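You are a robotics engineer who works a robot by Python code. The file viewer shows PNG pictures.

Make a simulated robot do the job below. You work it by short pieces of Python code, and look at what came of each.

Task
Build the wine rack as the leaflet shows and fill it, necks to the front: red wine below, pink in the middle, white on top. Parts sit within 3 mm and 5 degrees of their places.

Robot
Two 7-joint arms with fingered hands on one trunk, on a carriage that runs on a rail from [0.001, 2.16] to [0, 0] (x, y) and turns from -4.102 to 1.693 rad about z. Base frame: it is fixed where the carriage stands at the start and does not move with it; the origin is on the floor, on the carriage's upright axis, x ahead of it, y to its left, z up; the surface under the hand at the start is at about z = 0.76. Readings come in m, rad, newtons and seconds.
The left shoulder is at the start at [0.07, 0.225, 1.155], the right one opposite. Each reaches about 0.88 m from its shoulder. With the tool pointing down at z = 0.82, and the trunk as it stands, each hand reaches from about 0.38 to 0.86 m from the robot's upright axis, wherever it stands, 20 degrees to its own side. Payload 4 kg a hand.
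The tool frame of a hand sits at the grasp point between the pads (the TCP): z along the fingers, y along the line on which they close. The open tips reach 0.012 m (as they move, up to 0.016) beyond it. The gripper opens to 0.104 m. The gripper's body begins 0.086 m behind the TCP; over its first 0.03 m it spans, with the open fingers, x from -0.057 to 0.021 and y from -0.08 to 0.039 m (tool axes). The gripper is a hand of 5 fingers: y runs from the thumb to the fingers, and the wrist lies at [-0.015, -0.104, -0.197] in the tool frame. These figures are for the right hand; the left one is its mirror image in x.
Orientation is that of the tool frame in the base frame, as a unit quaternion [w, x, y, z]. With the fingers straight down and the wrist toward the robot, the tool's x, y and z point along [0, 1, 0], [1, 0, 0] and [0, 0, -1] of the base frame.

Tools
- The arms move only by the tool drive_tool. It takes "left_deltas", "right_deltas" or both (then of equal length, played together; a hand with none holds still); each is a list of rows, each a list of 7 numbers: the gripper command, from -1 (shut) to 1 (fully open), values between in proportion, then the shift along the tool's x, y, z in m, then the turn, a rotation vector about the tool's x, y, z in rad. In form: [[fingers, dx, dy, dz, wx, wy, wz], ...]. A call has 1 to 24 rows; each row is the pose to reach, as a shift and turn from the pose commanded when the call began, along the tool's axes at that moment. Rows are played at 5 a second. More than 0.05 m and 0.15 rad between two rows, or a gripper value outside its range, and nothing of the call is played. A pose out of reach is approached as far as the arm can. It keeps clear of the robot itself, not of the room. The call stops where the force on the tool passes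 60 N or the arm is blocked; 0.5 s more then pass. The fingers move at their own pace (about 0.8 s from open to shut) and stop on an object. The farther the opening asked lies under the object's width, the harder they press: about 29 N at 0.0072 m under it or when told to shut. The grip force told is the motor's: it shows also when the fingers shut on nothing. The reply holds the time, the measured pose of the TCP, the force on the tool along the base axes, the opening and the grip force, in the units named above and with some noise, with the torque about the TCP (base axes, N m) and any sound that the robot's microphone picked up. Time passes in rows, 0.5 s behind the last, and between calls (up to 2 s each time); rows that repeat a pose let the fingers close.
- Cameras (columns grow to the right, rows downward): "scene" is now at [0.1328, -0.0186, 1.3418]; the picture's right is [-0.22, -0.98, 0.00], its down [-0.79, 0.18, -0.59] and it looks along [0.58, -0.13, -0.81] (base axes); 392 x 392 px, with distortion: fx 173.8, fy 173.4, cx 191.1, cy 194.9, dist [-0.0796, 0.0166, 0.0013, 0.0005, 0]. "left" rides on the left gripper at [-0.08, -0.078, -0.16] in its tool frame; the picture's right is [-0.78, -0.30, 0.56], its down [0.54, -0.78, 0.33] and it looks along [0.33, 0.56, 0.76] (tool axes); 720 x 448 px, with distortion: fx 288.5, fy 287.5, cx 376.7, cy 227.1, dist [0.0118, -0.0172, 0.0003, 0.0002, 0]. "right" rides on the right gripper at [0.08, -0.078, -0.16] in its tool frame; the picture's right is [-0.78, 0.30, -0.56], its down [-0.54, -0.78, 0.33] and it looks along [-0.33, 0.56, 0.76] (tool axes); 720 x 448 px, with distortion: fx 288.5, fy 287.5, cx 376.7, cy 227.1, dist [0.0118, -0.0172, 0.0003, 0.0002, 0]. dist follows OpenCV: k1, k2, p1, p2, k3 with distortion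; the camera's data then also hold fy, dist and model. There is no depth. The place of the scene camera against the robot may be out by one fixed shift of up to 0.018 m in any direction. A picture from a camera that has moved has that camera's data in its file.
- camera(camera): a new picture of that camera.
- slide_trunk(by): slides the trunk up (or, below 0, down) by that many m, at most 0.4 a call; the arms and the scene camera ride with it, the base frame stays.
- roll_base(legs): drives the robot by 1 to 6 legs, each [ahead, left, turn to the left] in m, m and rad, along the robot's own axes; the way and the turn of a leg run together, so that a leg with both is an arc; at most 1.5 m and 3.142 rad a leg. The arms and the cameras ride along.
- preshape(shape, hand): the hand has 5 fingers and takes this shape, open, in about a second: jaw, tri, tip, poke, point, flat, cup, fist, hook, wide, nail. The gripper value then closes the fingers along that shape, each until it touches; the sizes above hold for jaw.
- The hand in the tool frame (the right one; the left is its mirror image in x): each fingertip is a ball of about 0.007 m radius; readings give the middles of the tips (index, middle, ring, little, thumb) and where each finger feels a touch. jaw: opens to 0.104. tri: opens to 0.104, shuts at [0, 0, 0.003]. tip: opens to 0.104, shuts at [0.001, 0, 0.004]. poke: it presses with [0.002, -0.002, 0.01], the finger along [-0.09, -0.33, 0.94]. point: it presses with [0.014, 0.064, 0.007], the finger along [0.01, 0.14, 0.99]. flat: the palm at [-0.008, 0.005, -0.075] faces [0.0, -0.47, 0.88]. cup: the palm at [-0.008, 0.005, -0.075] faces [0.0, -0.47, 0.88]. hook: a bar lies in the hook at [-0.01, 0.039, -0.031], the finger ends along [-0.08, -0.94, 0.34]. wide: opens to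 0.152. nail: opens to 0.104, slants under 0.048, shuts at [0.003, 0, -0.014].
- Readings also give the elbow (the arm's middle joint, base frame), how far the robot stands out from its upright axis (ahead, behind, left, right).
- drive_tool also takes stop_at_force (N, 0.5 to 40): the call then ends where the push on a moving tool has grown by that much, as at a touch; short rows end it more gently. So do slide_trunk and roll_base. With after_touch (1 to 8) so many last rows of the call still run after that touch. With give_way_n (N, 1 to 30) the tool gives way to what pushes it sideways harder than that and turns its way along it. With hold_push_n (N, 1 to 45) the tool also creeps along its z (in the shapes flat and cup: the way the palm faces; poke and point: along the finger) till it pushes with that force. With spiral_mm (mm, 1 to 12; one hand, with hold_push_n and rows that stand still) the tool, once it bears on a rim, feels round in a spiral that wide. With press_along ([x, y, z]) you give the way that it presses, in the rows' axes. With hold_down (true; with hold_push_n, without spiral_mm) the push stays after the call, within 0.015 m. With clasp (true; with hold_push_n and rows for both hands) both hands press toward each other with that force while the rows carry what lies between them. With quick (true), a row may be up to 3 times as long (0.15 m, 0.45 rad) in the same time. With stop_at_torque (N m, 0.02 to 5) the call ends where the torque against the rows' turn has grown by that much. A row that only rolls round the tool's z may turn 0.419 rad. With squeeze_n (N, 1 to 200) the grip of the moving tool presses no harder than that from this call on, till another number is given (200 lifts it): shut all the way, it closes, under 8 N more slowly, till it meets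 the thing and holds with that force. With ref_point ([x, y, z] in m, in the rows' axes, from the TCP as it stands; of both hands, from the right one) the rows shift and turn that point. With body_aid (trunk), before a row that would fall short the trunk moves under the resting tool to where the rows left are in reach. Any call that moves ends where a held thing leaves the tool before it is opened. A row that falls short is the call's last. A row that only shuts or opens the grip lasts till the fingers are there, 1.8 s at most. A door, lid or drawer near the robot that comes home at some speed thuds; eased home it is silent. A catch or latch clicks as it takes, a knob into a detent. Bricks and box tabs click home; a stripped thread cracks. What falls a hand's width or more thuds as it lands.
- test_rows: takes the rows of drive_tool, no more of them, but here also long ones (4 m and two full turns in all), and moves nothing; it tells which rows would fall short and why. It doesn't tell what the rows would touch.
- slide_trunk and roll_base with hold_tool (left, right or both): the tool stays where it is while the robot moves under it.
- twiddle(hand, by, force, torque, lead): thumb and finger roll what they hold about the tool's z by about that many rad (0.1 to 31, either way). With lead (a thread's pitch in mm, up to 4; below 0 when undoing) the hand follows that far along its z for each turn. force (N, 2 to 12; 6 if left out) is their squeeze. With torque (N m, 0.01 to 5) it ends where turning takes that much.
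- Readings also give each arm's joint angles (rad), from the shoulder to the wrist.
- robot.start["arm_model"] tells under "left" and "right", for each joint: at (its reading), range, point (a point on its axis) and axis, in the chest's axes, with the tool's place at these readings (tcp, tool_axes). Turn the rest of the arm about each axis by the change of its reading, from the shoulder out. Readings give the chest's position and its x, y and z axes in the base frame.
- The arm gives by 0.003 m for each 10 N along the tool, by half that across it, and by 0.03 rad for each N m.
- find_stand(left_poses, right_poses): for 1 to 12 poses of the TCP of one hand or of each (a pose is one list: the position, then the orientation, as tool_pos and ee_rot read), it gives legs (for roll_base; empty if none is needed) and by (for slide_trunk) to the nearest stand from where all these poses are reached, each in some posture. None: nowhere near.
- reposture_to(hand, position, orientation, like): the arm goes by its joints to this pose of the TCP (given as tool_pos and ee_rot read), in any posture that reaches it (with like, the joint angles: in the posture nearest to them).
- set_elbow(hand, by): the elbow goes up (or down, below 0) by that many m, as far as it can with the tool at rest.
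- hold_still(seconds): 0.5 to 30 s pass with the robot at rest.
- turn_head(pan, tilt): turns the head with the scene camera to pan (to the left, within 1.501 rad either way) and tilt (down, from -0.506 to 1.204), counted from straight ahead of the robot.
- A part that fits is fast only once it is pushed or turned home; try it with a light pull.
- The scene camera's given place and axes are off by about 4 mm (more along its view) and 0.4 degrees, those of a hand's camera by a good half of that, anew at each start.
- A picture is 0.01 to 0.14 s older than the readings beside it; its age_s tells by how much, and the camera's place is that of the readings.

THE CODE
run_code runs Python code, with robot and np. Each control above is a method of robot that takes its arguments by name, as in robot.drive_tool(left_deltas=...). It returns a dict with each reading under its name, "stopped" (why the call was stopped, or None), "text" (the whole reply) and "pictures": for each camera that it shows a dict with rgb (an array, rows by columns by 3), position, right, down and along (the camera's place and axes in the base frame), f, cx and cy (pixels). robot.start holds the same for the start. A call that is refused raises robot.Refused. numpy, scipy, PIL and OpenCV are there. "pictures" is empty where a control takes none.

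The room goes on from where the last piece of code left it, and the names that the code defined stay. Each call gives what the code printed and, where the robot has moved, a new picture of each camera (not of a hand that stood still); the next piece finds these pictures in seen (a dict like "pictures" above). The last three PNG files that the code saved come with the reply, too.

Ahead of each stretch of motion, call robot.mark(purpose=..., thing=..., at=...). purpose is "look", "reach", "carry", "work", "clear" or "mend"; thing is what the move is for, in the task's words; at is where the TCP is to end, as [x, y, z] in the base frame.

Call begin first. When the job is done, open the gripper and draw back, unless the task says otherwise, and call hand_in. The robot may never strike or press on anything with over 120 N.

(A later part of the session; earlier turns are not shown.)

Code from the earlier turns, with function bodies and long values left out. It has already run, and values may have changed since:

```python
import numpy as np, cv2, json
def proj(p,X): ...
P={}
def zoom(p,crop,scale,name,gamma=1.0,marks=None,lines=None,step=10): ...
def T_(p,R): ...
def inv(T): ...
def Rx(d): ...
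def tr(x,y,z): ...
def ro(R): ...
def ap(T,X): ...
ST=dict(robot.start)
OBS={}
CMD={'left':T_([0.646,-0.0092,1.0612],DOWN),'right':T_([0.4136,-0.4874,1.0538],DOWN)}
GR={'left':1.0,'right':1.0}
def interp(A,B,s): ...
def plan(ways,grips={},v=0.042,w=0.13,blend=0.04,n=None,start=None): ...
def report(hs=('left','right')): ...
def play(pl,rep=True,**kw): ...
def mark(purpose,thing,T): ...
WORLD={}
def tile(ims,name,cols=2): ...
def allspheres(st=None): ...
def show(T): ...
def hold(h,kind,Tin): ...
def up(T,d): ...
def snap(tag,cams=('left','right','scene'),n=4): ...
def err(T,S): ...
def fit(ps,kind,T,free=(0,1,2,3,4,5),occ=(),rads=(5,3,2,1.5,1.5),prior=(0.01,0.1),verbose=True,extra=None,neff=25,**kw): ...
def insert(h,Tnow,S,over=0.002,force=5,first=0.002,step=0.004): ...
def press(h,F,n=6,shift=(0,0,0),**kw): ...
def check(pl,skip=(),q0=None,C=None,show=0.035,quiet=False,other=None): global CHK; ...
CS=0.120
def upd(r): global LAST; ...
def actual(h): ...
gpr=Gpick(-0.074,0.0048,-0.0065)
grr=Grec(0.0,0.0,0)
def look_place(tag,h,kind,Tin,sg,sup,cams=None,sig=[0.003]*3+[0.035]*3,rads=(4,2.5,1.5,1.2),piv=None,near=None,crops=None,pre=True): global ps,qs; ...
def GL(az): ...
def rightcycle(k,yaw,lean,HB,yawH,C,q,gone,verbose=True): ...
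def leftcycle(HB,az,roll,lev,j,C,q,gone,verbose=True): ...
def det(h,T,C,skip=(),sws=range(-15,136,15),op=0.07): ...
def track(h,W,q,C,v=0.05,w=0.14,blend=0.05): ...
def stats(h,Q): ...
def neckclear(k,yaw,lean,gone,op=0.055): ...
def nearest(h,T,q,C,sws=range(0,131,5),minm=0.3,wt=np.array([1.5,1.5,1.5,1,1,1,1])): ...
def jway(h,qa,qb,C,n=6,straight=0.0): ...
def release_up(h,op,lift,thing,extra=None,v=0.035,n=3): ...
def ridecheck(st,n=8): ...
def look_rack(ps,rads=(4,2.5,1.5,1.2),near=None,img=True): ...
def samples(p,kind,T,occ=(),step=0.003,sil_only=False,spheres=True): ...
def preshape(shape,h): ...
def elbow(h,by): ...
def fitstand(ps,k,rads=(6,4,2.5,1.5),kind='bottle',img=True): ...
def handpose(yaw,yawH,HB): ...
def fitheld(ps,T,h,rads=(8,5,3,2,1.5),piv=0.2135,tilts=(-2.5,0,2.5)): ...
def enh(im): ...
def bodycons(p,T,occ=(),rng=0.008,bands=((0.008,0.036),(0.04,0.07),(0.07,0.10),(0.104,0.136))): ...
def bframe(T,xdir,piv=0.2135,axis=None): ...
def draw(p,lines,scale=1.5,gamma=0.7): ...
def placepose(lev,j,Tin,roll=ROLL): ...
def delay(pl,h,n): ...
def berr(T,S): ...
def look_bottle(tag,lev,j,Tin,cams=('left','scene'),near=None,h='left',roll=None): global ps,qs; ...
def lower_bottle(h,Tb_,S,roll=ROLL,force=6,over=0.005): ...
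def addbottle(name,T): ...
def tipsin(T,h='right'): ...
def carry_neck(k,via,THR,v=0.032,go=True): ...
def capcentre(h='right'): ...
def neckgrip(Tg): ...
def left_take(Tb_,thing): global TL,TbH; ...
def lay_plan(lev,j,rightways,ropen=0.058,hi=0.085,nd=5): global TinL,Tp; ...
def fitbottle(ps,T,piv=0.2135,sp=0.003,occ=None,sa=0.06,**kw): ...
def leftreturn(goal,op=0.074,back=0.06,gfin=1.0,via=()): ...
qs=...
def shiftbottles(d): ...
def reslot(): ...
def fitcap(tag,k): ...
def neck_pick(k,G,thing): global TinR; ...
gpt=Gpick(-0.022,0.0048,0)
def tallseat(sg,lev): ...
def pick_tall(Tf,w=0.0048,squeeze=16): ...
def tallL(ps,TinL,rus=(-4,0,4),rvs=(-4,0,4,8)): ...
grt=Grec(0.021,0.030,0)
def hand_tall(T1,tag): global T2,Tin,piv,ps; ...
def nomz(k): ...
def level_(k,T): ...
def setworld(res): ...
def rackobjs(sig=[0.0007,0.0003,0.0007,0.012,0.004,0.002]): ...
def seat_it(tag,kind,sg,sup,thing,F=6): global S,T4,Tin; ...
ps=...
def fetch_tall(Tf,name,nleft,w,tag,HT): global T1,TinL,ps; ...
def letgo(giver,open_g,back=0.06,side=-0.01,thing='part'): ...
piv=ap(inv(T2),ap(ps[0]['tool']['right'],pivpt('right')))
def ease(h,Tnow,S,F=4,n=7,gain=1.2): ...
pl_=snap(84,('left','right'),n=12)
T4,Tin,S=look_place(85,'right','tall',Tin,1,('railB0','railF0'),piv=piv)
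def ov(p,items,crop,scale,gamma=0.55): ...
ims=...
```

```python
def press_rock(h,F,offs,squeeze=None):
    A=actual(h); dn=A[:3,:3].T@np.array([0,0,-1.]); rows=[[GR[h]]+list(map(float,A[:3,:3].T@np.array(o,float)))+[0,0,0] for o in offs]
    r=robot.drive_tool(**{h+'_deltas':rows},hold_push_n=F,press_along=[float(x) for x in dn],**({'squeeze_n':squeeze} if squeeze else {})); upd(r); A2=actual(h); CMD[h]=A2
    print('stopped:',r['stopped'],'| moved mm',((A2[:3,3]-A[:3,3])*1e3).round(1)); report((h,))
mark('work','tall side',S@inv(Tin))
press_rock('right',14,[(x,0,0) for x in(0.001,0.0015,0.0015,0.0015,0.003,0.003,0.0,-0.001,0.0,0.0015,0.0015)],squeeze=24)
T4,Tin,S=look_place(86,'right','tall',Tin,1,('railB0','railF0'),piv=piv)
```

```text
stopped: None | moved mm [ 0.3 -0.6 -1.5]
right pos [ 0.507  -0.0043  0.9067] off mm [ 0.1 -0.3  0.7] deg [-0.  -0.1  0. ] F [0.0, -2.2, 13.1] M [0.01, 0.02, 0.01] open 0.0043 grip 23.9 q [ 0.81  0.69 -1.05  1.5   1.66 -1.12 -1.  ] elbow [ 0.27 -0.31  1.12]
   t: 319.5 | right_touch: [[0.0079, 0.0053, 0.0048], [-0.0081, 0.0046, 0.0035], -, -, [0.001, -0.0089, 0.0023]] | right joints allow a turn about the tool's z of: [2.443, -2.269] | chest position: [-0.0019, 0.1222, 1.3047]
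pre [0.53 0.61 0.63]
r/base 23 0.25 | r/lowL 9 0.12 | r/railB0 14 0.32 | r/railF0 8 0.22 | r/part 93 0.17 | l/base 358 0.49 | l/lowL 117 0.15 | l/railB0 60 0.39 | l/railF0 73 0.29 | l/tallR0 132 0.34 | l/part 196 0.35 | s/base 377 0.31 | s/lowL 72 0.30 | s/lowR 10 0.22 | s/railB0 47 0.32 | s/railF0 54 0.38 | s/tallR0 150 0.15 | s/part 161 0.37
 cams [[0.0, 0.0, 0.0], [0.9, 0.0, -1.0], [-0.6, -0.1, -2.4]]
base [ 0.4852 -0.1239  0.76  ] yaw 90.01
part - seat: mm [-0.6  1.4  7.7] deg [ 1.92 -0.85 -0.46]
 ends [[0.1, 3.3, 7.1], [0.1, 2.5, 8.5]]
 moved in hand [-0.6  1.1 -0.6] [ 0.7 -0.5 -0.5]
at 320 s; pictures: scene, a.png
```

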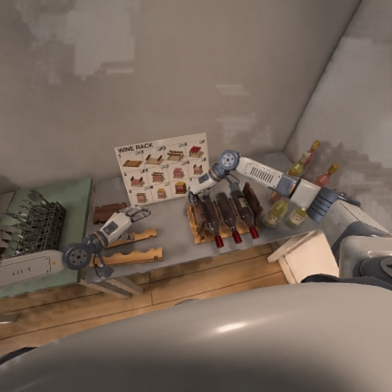

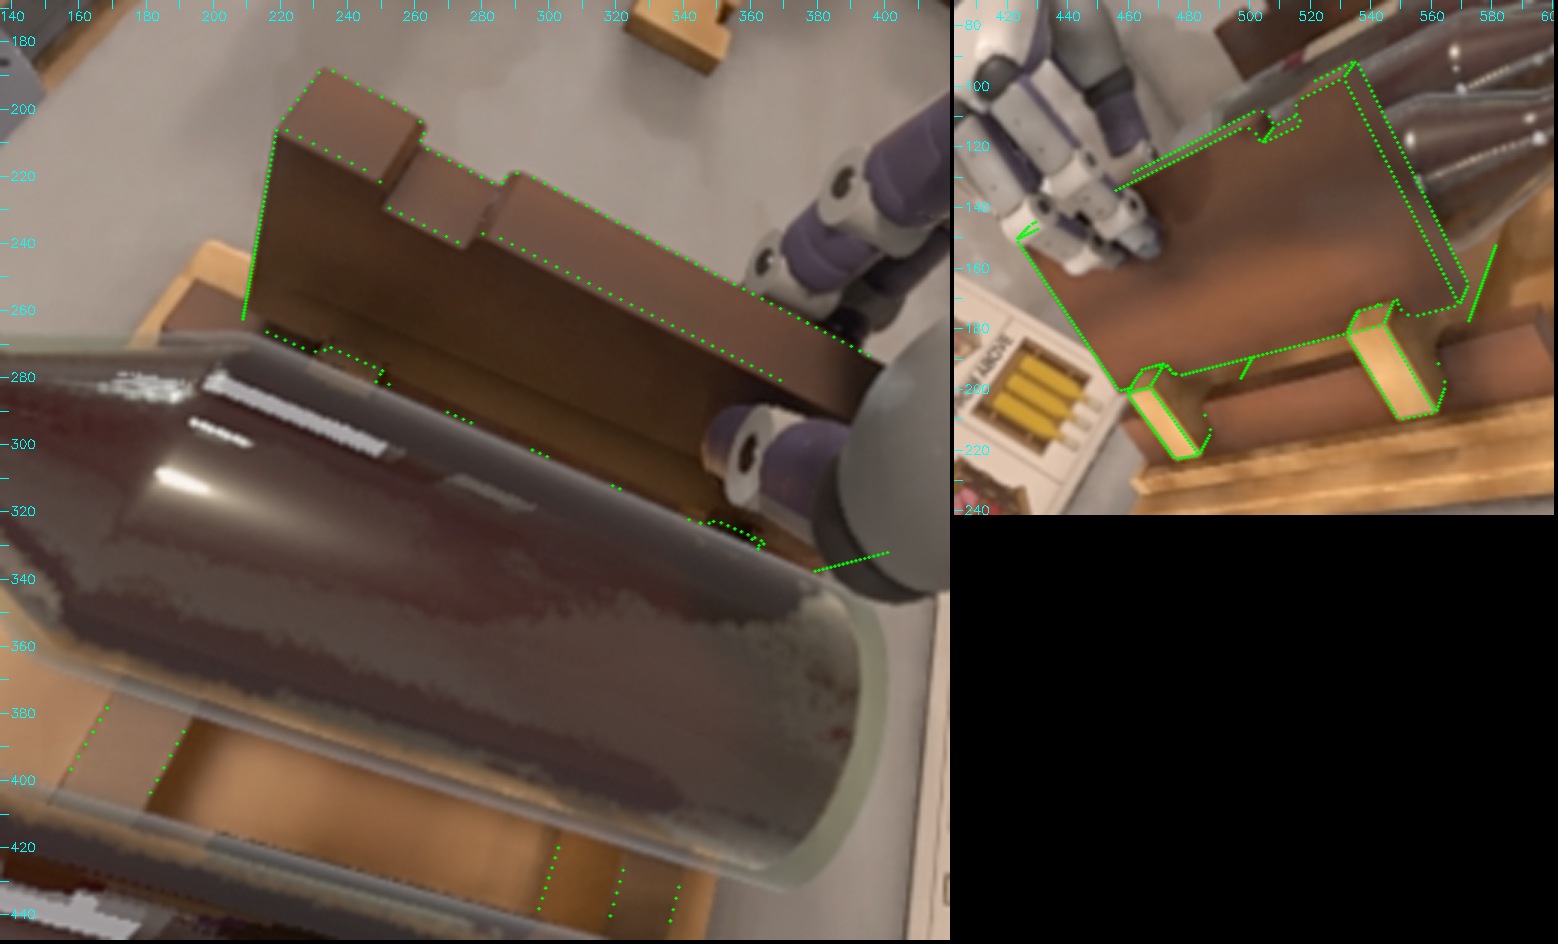

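```python
_snap=snap
def snap(tag,cams=('left','right','scene'),n=8): return _snap(tag,cams,n)
A=actual('right'); CMD['right']=A; dz=T4[2,3]-S[2,3]
Tt=up(S,dz+0.0065)@inv(T4)@A
play({'right':[(up(A,0.003),-1),(interp(up(A,0.0055),Tt,0.5),-1),(Tt,-1)]},squeeze_n=16)
T2,Tin,S=look_place(87,'right','tall',Tin,1,('railB0','railF0'),piv=piv)
```

```text
right pos [ 0.5083 -0.0035  0.9086] off mm [ 0.4  0.8 -3.5] deg [-0.   0.1  0. ] F [-0.3, -0.6, 3.9] M [0.01, -0.02, 0.03] open 0.004 grip 16.6 q [ 0.83  0.68 -1.07  1.49  1.65 -1.15 -0.97] elbow [ 0.28 -0.31  1.13]
   t: 320.5 | right_touch: [[0.0087, 0.0038, 0.0043], [-0.0084, 0.0049, 0.0039], -, -, [0.0008, -0.0097, 0.003]] | right joints allow a turn about the tool's z of: [2.443, -2.269] | chest position: [0.0008, 0.1212, 1.3051]
pre [0.56 0.58 0.58]
r/base 21 0.11 | r/lowL 7 0.07 | r/railB0 10 0.16 | r/part 93 0.23 | l/base 341 0.55 | l/lowL 113 0.13 | l/railB0 59 0.31 | l/railF0 72 0.22 | l/tallR0 135 0.30 | l/part 174 0.46 | s/base 366 0.32 | s/lowL 59 0.32 | s/lowR 11 0.07 | s/railB0 46 0.16 | s/railF0 54 0.42 | s/tallR0 157 0.20 | s/part 187 0.36
 cams [[0.0, 0.0, 0.0], [1.0, 0.3, -0.4], [-1.2, 0.8, -2.9]]
base [ 0.4833 -0.1248  0.76  ] yaw 89.75
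part - seat: mm [-0.4  1.1  8.4] deg [-0.32 -1.58 -0.89]
 ends [[0.9, 1.6, 7.0], [0.8, 0.1, 9.8]]
 moved in hand [-0.6 -1.8  0.5] [-0.3 -0.9  1.8]
at 320 s; pictures: scene, a.png
```

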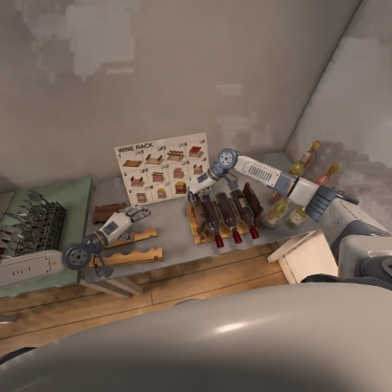

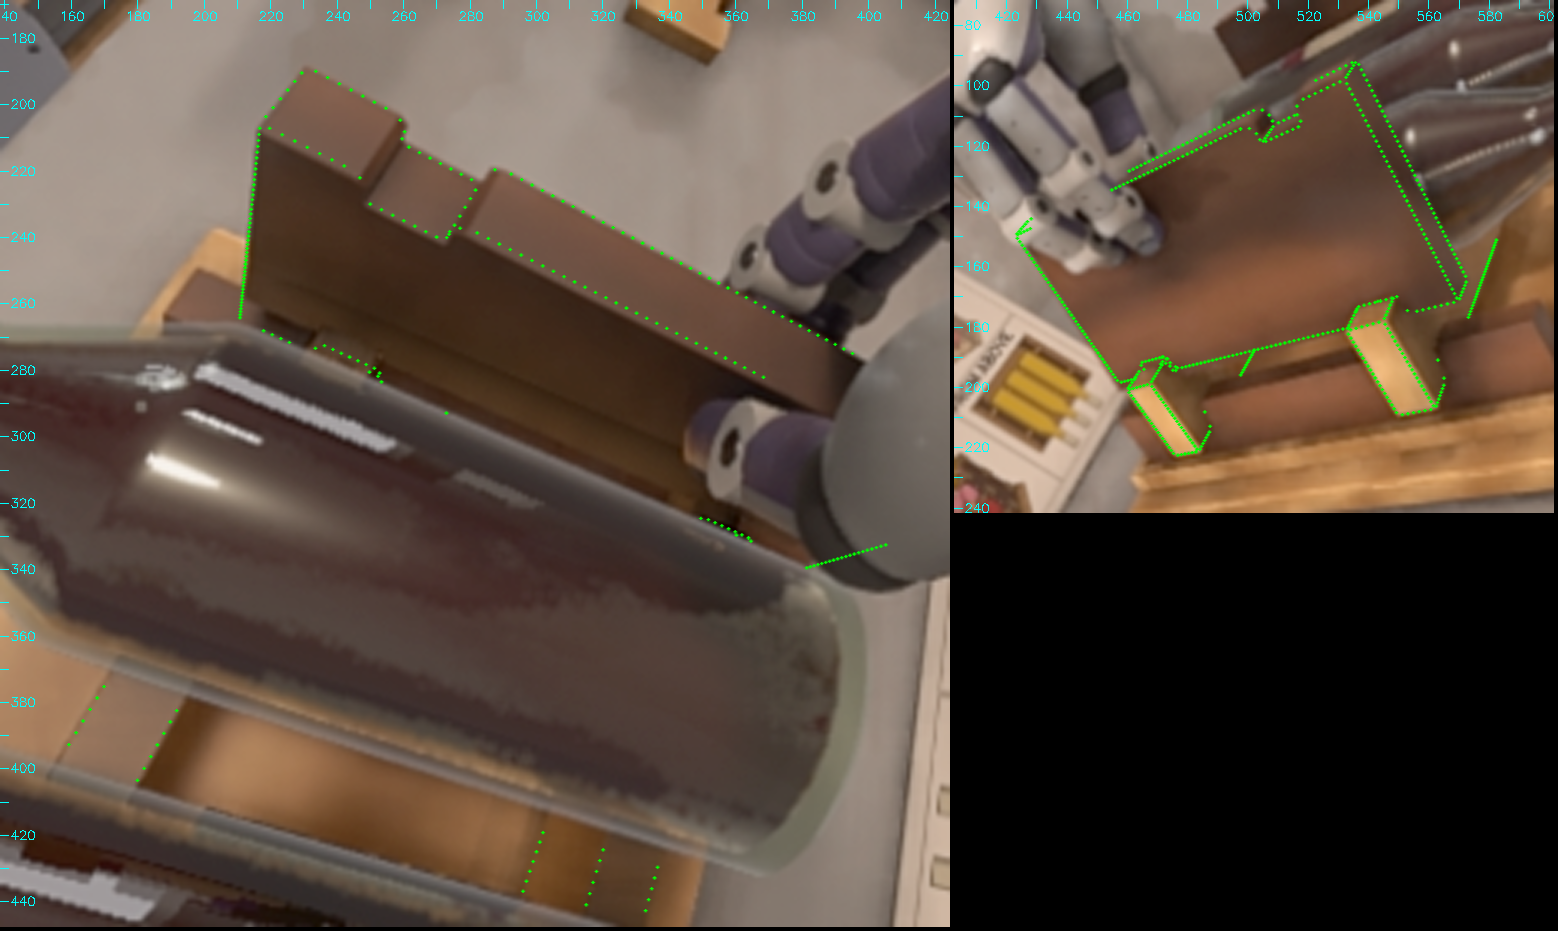

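```python
pp=snap(88,('right','left'),n=20)
def ov2(p,items,crop,scale,lo=None,hi=None,dots=True):
    a=p['rgb'][crop[1]:crop[3],crop[0]:crop[2]].astype(float); lo=np.percentile(a,1,axis=(0,1)) if lo is None else lo; hi=np.percentile(a,75,axis=(0,1)) if hi is None else hi
    q=dict(p); q['rgb']=np.clip((p['rgb'].astype(float)-lo)/(hi-lo)*220,0,255).astype(np.uint8)
    return ov(q,items,crop,scale,0.8) if dots else zoom(q,crop,scale,None,0.8)
it=[('tall',T2),WORLD['railB0'],WORLD['railF0'],WORLD['lowL']]
tile([ov2(qs[0]|{'rgb':pp[0]['rgb']},it,(170,235,290,305),7,dots=d) for d in(False,True)]+[ov2(qs[0]|{'rgb':pp[0]['rgb']},it,(290,290,410,360),7,dots=d) for d in(False,True)],'a.png')
```

```text
at 320 s; pictures: a.png
```

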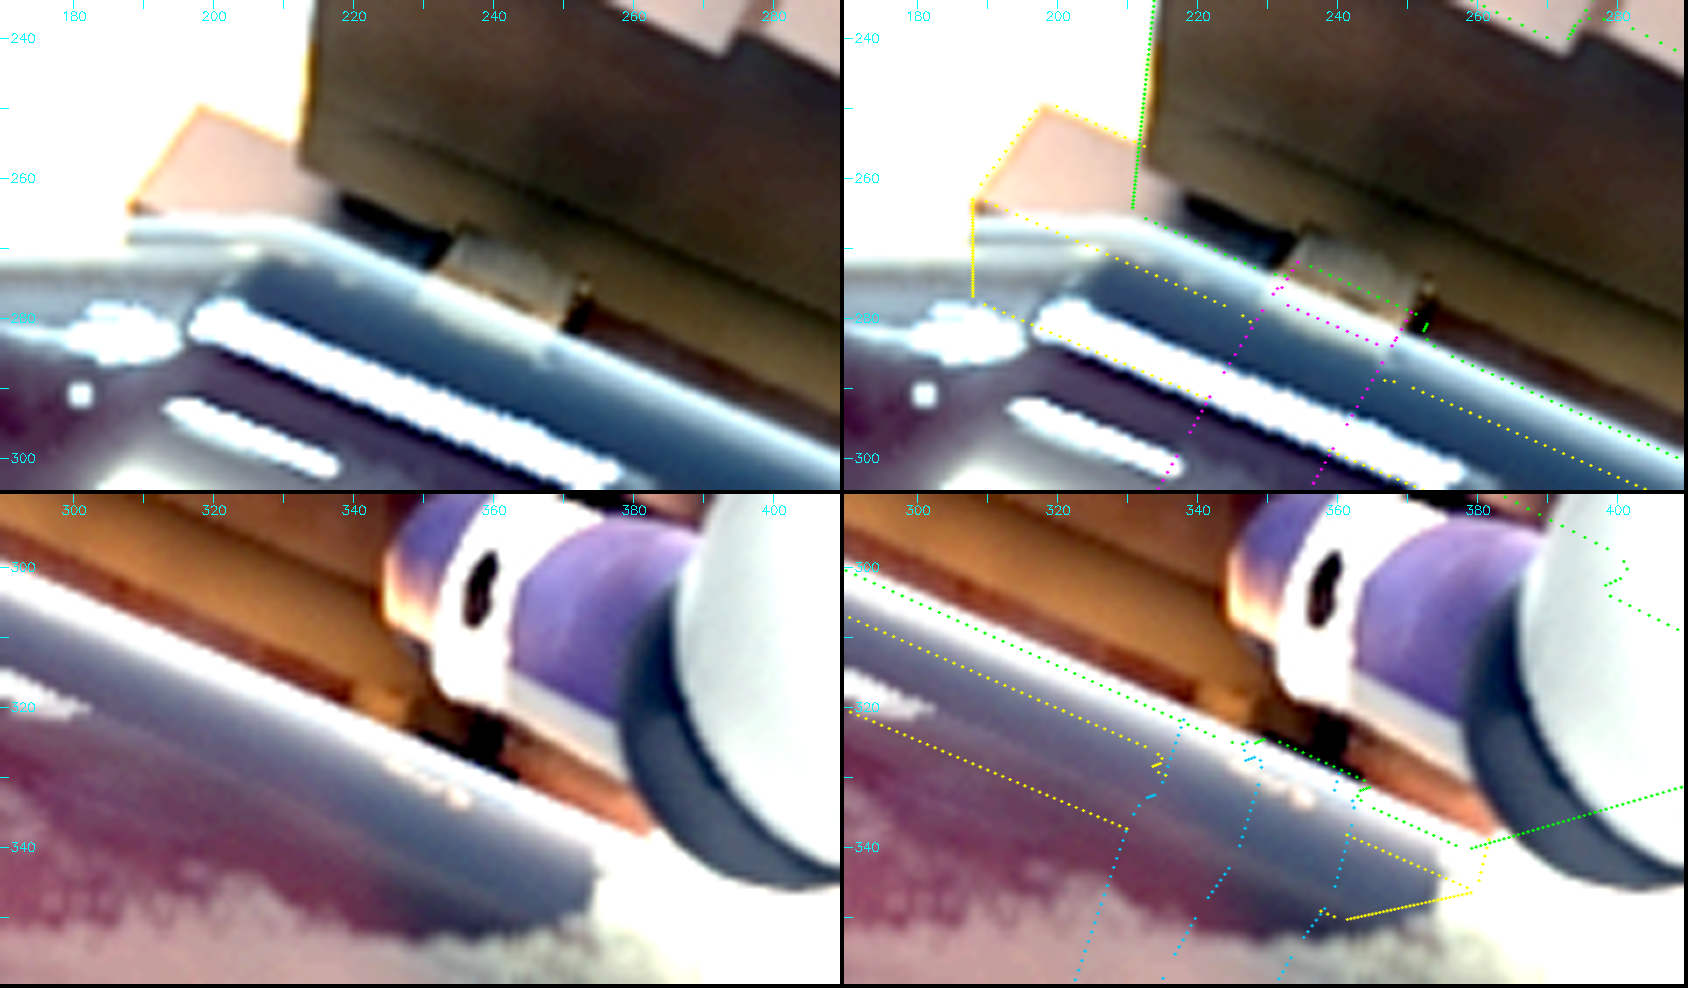

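```python
_allspheres=allspheres
def allspheres(st=None):
    S_=_allspheres(st); nb=13*sum(o[0]=='bottle' for o in OBS.values())
    if nb: S_[-nb:,3]+=0.0035
    return S_
Pv=T_(ap(T2,piv),np.eye(3)); A=ps[0]['tool']['right']
for a in(3.0,4.5):
    Tst=tr(0,0,0.001)@Pv@ro(Rx(a))@inv(Pv)@T2
    T2n,Tinn,S=look_place(89,'right','tall',inv(A)@Tst,1,('railB0','railF0'),piv=piv,pre=False,rads=(2.5,1.5,1.2))
it=[('tall',T2n),WORLD['railB0'],WORLD['railF0'],WORLD['lowL']]
tile([ov2(qs[0],it,(170,235,290,305),7),ov2(qs[0],it,(290,290,410,360),7)],'b.png')
```

```text
r/base 15 0.19 | r/lowL 9 0.13 | r/part 141 0.18 | l/base 347 0.55 | l/lowL 115 0.15 | l/railB0 56 0.27 | l/railF0 68 0.20 | l/tallR0 127 0.30 | l/part 196 0.29 | s/base 349 0.31 | s/lowL 56 0.21 | s/railB0 31 0.16 | s/railF0 37 0.39 | s/tallR0 150 0.20 | s/part 178 0.26
 cams [[0.0, 0.0, 0.0], [0.5, -0.0, -1.4], [-0.7, 0.6, -2.6]]
base [ 0.4833 -0.1249  0.76  ] yaw 89.75
part - seat: mm [-1.5  3.4  8.7] deg [ 3.15 -0.24 -0.52]
 ends [[-1.3, 6.3, 8.6], [-1.3, 5.4, 8.9]]
 moved in hand [-0.8 -0.9 -0.8] [ 0.4  0.7 -1.3]
r/base 15 0.22 | r/lowL 10 0.27 | r/railB0 6 0.35 | r/part 143 0.17 | l/base 343 0.55 | l/lowL 115 0.16 | l/railB0 56 0.26 | l/railF0 69 0.21 | l/tallR0 127 0.32 | l/part 196 0.28 | s/base 355 0.33 | s/lowL 56 0.21 | s/railB0 30 0.19 | s/railF0 49 0.32 | s/tallR0 147 0.17 | s/part 182 0.26
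 cams [[0.0, 0.0, 0.0], [0.5, 0.0, -1.4], [-0.6, 0.7, -2.4]]
base [ 0.4833 -0.125   0.76  ] yaw 89.74
part - seat: mm [-1.4  3.4  8.6] deg [ 3.17 -0.24 -0.56]
 ends [[-1.2, 6.4, 8.5], [-1.2, 5.4, 8.9]]
 moved in hand [-0.7 -1.  -0.1] [-1.   0.7 -1.3]
at 320 s; pictures: a.png, b.png
```

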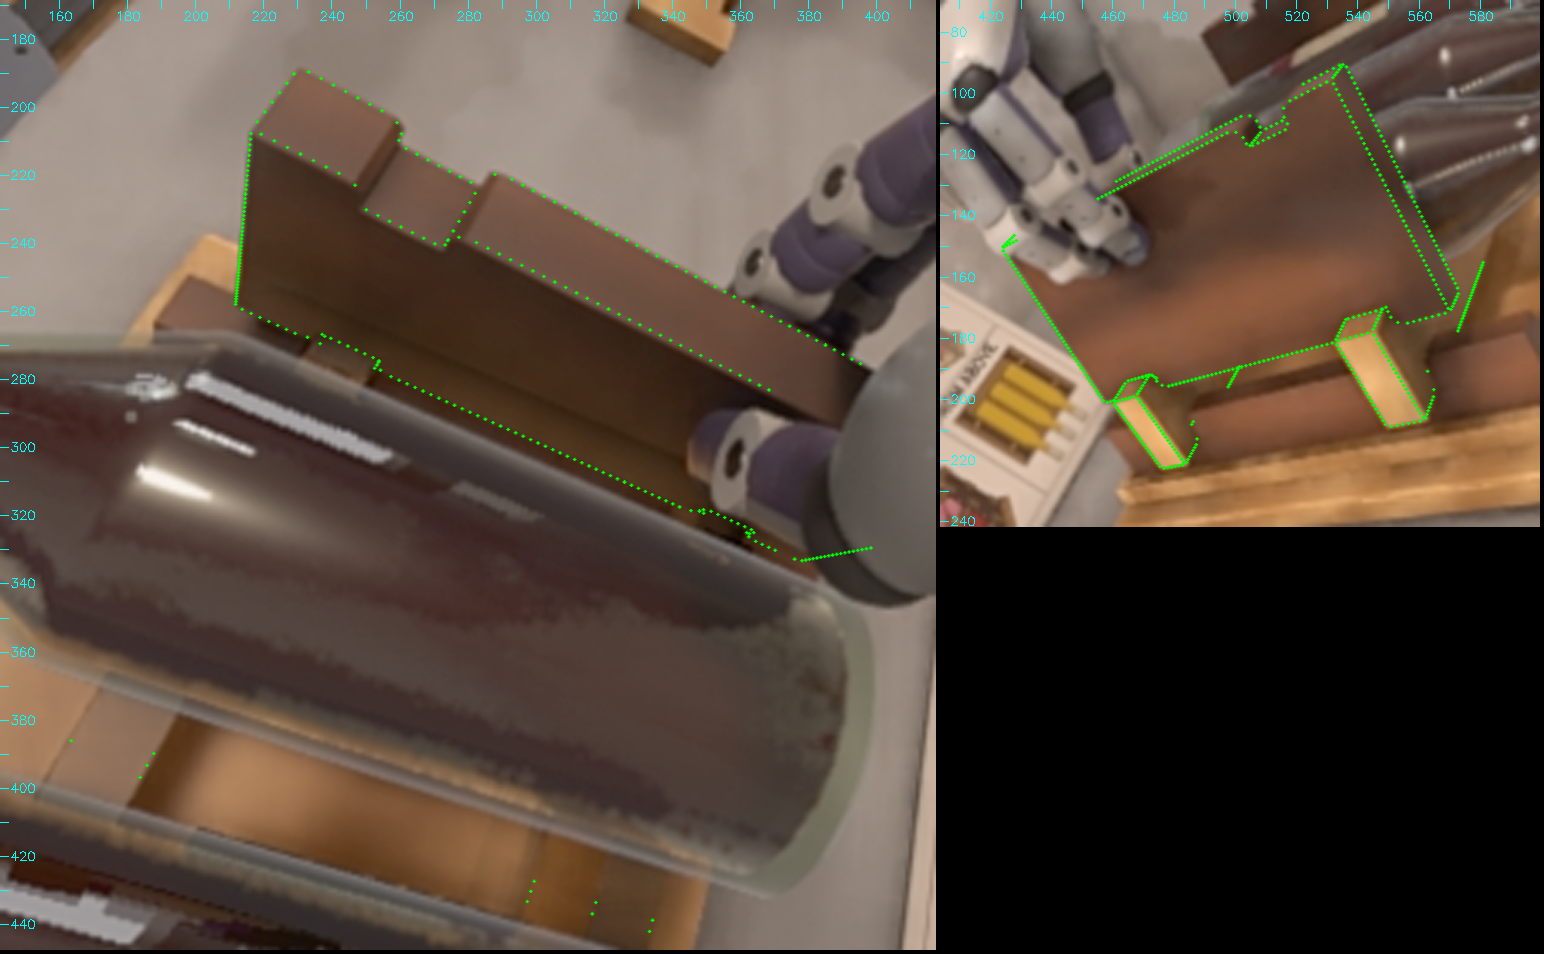

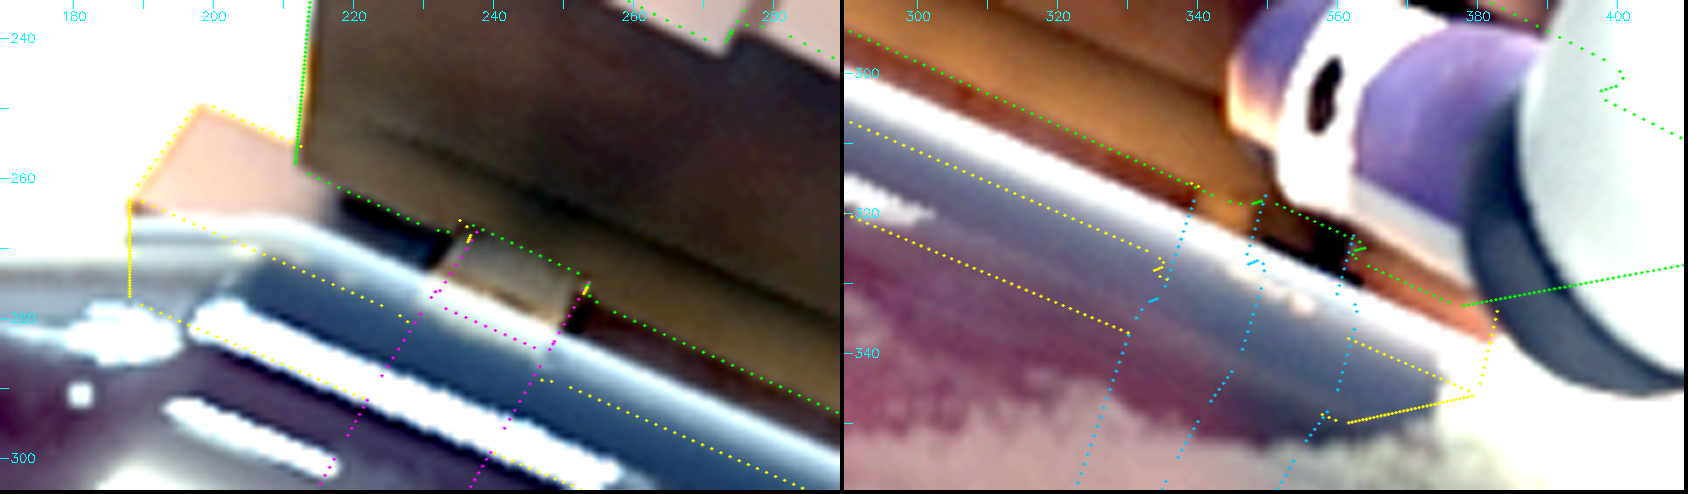

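```python
print(np.round(T2n,4)); print(np.round(S,4)); print(np.round(Tinn,4))
print(np.round(actual('right'),4)); print(np.round(CMD['right'],4))
print(list(WORLD.keys()), list(OBS.keys()))
```

```text
[[ 0.9998 -0.0044 -0.0183  0.4843]
 [-0.0185 -0.0552 -0.9983 -0.0034]
 [ 0.0034  0.9985 -0.0553  0.8775]
 [ 0.      0.      0.      1.    ]]
[[ 1.      0.     -0.0086  0.4858]
 [-0.0086  0.     -1.     -0.0068]
 [ 0.      1.      0.      0.8689]
 [ 0.      0.      0.      1.    ]]
[[-0.9946  0.0997 -0.0303  0.0199]
 [ 0.0299 -0.006  -0.9995 -0.0024]
 [-0.0998 -0.995   0.0029  0.0324]
 [ 0.      0.      0.      1.    ]]
[[-0.9943  0.0482 -0.0955  0.5074]
 [ 0.0432  0.9976  0.0539 -0.0036]
 [ 0.0979  0.0494 -0.994   0.9079]
 [ 0.      0.      0.      1.    ]]
[[-0.9947  0.0464 -0.0923  0.5079]
 [ 0.0416  0.9977  0.0542 -0.0043]
 [ 0.0946  0.0501 -0.9943  0.9121]
 [ 0.      0.      0.      1.    ]]
['base', 'lowL', 'lowR', 'railB0', 'railF0', 'tallR0'] ['table', 'wallx', 'wally', 'base', 'leaf', 'leafback', 'w1', 'w2', 'p1', 'w3', 'p2', 'p3', 'desk', 'crate', 'lowL', 'lowR', 'RA', 'RB', 'TB', 'railB0', 'railF0', 's0R', 's0M', 's0L', 'tallR0']
at 320 s; pictures: none, as the robot has not moved
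```

```python
print(np.round(gpr,4),np.round(grr,4),np.round(gpt,4),np.round(grt,4),sep='\n')
for k in WORLD: print(k,WORLD[k][0],show(WORLD[k][1]))
```

```text
[[-1.      0.      0.     -0.074 ]
 [ 0.      1.      0.     -0.0065]
 [ 0.      0.     -1.      0.0048]
 [ 0.      0.      0.      1.    ]]
[[-1.  0.  0.  0.]
 [ 0.  0. -1.  0.]
 [ 0. -1.  0.  0.]
 [ 0.  0.  0.  1.]]
[[-1.      0.      0.     -0.022 ]
 [ 0.      1.      0.      0.    ]
 [ 0.      0.     -1.      0.0048]
 [ 0.      0.      0.      1.    ]]
[[-1.     0.     0.     0.021]
 [ 0.     0.    -1.     0.03 ]
 [ 0.    -1.     0.     0.   ]
 [ 0.     0.     0.     1.   ]]
base base [ 0.4833 -0.125   0.76  ] yaw 89.74
lowL low [ 0.4846 -0.005   0.7942] yaw 0.00
lowR low [ 0.4832 -0.2438  0.7942] yaw 0.00
railB0 rail [ 0.5345 -0.1272  0.8192] yaw 0.00
railF0 rail [ 0.4332 -0.1264  0.8192] yaw 0.00
tallR0 tall [ 0.4823 -0.2442  0.8692] yaw 0.00
at 320 s; pictures: none, as the robot has not moved
```

```python
T2,Tin=T2n.copy(),Tinn.copy()
A=actual('right'); print(ST['right_ft_force'], show(A@Tin)); err(A@Tin,S)
hold('right','tall',Tin)
CMD['right']=A
Tt=up(S,0.0135)@inv(Tin)
mark('mend','tall side',Tt)
pl=plan({'right':[up(A,0.006),up(Tt,0.001),Tt]},v=0.005,w=0.022,blend=0.003); print(len(pl['right'])); check(pl,skip=('railB0','railF0','lowL','s0L'))
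play(pl)
T2,Tin,S=look_place(90,'right','tall',Tin,1,('railB0','railF0'),piv=piv,pre=False,rads=(2.5,1.5,1.2))
im=ov2(qs[0],[('tall',T2),WORLD['railB0'],WORLD['railF0'],WORLD['lowL']],(170,235,290,305),7)
print(type(im))
tile([im],'b.png')
```

```text
[-0.3, -0.6, 3.9] [ 0.4843 -0.0034  0.8775] yaw -94.53
part - seat: mm [-1.4  3.4  8.6] deg [ 3.17 -0.24 -0.56]
6
rows 6 self (0.143, 'finger0.0', 'finger0.2', 5)
  right margin 0.83 err 0.0001 0.000 q [ 0.87  0.67 -1.1   1.5   1.6  -1.18 -0.92] sw 69 elbow [ 0.29 -0.3   1.13]
  near: []
right pos [ 0.5104 -0.0063  0.9103] off mm [ 1.5 -1.2 -2.3] deg [ 0.2  0.5 -0.2] F [-1.6, 0.7, 0.1] M [0.1, 0.0, -0.05] open 0.0045 grip 15.9 q [ 0.86  0.67 -1.09  1.49  1.61 -1.18 -0.93] elbow [ 0.28 -0.3   1.13]
   t: 321.9 | right_touch: [[0.0095, 0.0044, 0.0048], [-0.0094, 0.005, 0.0043], -, -, [0.0014, -0.0103, 0.0033]] | right joints allow a turn about the tool's z of: [3.491, -2.269] | chest position: [0.0012, 0.1215, 1.3058]
r/base 17 0.19 | r/part 84 0.12 | l/base 345 0.46 | l/lowL 119 0.11 | l/railB0 62 0.33 | l/railF0 74 0.38 | l/tallR0 131 0.34 | l/part 189 0.19 | s/base 337 0.33 | s/lowL 90 0.46 | s/railB0 35 0.34 | s/railF0 47 0.37 | s/tallR0 153 0.14 | s/part 191 0.24
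 cams [[0.0, 0.0, 0.0], [0.7, 0.2, -1.0], [-0.4, -0.2, -1.8]]
base [ 0.4854 -0.1247  0.76  ] yaw 90.03
part - seat: mm [ 0.5 -1.1 11. ] deg [2.84 0.32 1.09]
 ends [[0.2, 0.2, 11.3], [0.2, 2.1, 10.8]]
 moved in hand [0.9 0.7 0.2] [2.6 1.5 0.1]
<class 'numpy.ndarray'>
at 322 s; pictures: scene, a.png, b.png
```

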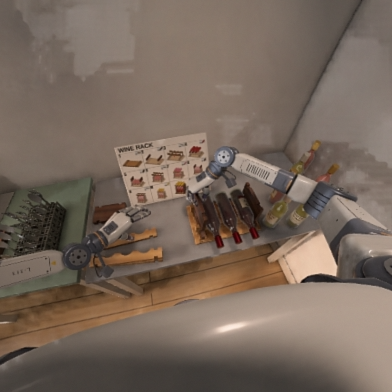

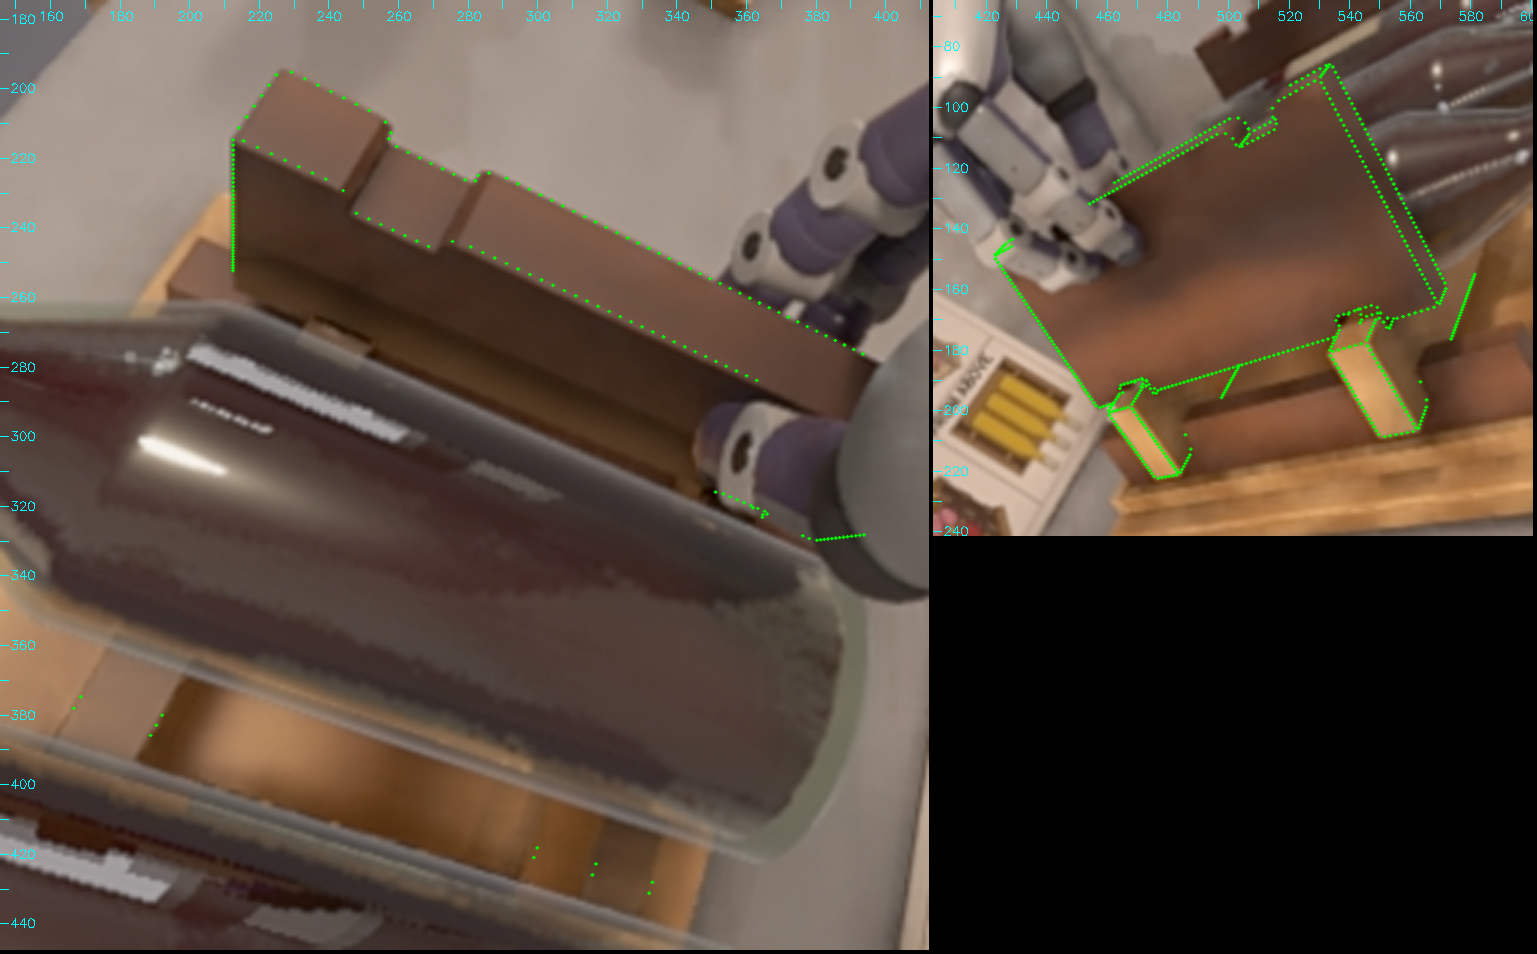

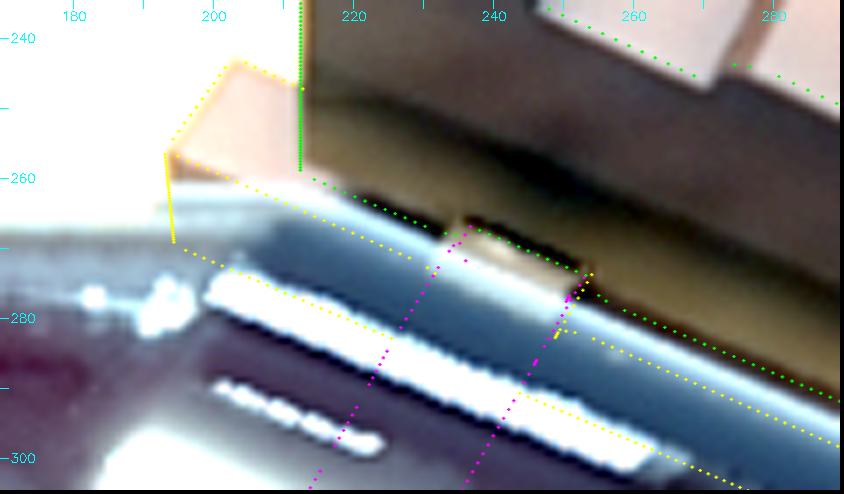

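```python
it=[('tall',T2),WORLD['railB0'],WORLD['railF0']]
tile([ov2(qs[1],it,(440,150,590,230),6,dots=False),ov2(qs[1],it,(440,150,590,230),6)],'a.png')
tile([ov2(qs[0],it,(190,220,400,340),5,dots=False)],'b.png')
for i in range(3): 
    r=robot.camera(camera='right'); print(r.get('right_ft_force'))
```

```text
None
None
None
at 322 s; pictures: a.png, b.png
```

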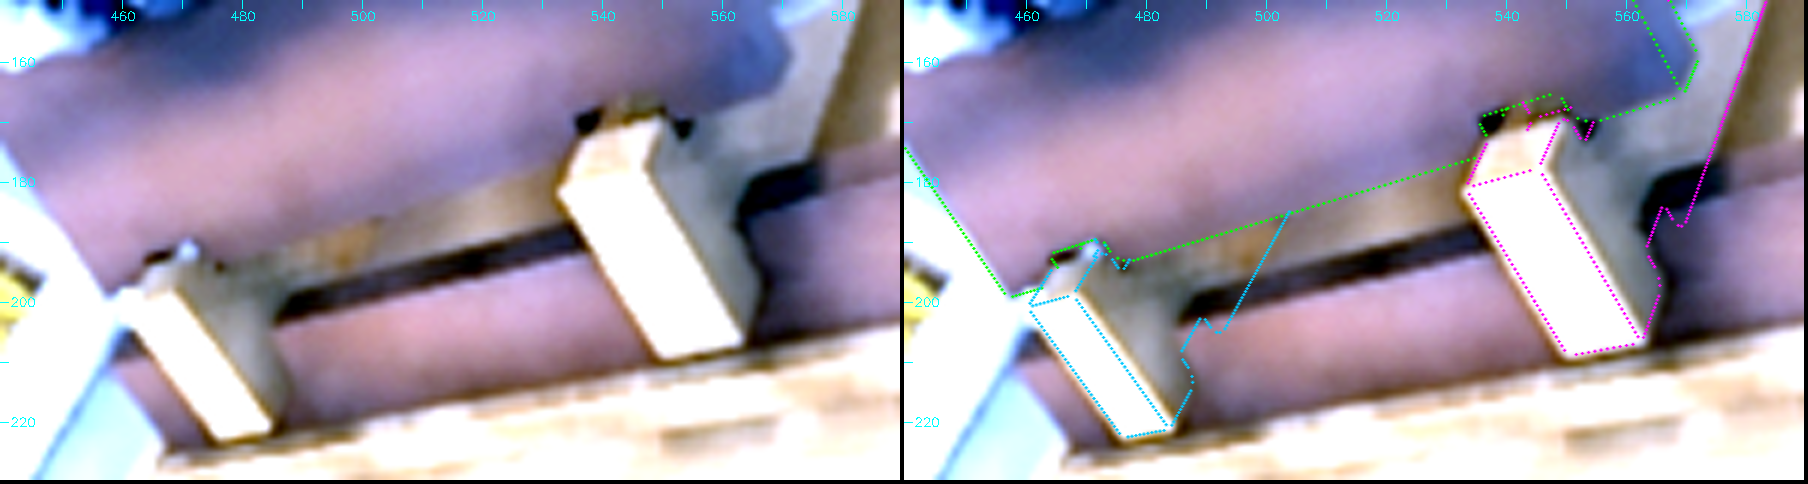

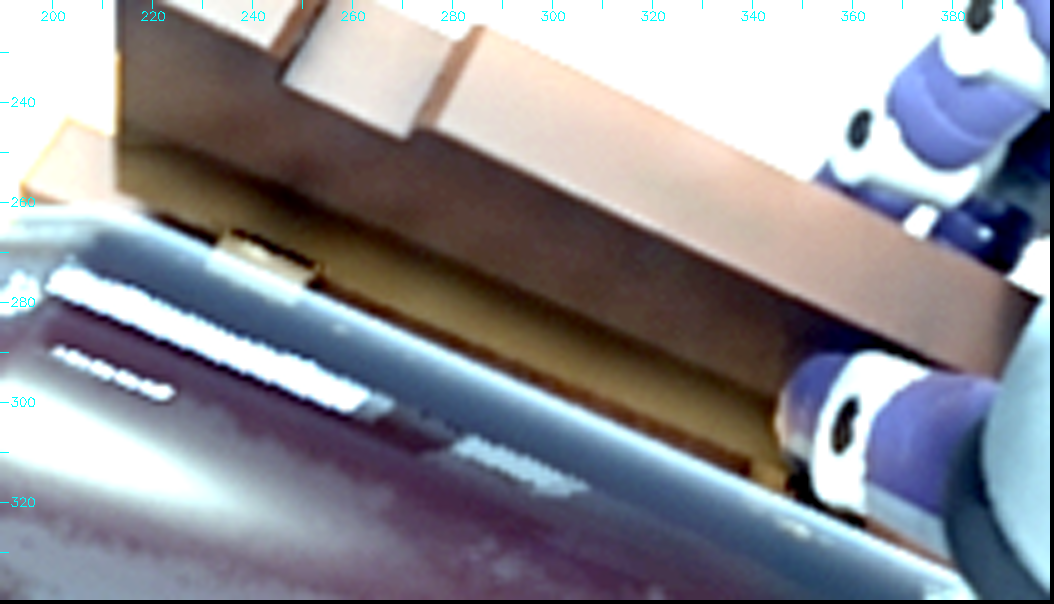

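```python
Pf=T_(ap(S,[0,-0.037,0]),np.eye(3)); S_=tr(0,-0.0003,0)@Pf@ro(Rx(2.2))@inv(Pf)@S
mark('carry','tall side',S_@inv(Tin))
T3=insert('right',T2,S_,over=0.003,force=7,first=0.001,step=0.002); err(T3,S)
if T3[2,3]-S[2,3]<0.0035:
    mark('work','tall side',actual('right')); press('right',6)
T4,Tin,S=look_place(91,'right','tall',Tin,1,('railB0','railF0'),piv=piv,pre=False,rads=(2.5,1.5,1.2))
it=[('tall',T4),WORLD['railB0'],WORLD['railF0']]
tile([ov2(qs[1],it,(440,150,590,230),6,dots=False),ov2(qs[1],it,(440,150,590,230),6)],'b.png')
```

```text
stopped: stopped in row 6 (right hand): the force on the tool changed by as much as was asked; the commanded pose now lies on the row's line, as far along as the tool got | went down mm 3.8 of 11.0
right pos [ 0.5091 -0.006   0.9071] off mm [-0.   1.3  1.6] deg [-0.  -0.1  0. ] F [0.2, 0.8, 1.5] M [0.03, -0.02, -0.04] open 0.0043 grip 16.4 q [ 0.86  0.68 -1.1   1.5   1.58 -1.16 -0.91] elbow [ 0.28 -0.31  1.13]
   t: 323.6 | right_touch: [[0.0111, 0.0025, 0.006], [-0.0093, 0.0053, 0.0047], -, -, [0.0013, -0.0105, 0.0039]] | right joints allow a turn about the tool's z of: [3.491, -2.269] | chest position: [0.0008, 0.1216, 1.3058] | stopped in row 6 (right hand): the force on the tool changed by as much as was asked; the commanded pose now lies on the row's line, as far along as the tool got
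part - seat: mm [-0.  -2.4  7. ] deg [ 2.11 -0.29  0.13]
r/base 16 0.11 | r/part 49 0.21 | l/base 368 0.49 | l/lowL 118 0.12 | l/railB0 59 0.29 | l/railF0 76 0.46 | l/tallR0 127 0.30 | l/part 143 0.49 | s/base 330 0.35 | s/lowL 64 0.58 | s/railB0 37 0.22 | s/railF0 40 0.40 | s/tallR0 155 0.17 | s/part 188 0.20
 cams [[0.0, 0.0, 0.0], [1.1, -0.5, -0.5], [-0.5, -0.0, -2.2]]
base [ 0.4848 -0.1259  0.76  ] yaw 90.02
part - seat: mm [-0.2 -2.9  5.8] deg [1.92 0.24 2.38]
 ends [[-0.4, -3.5, 6.0], [-0.5, 0.7, 5.6]]
 moved in hand [-0.7 -1.2  1.5] [-0.2  2.2 -0.6]
at 324 s; pictures: scene, right, a.png, b.png
```

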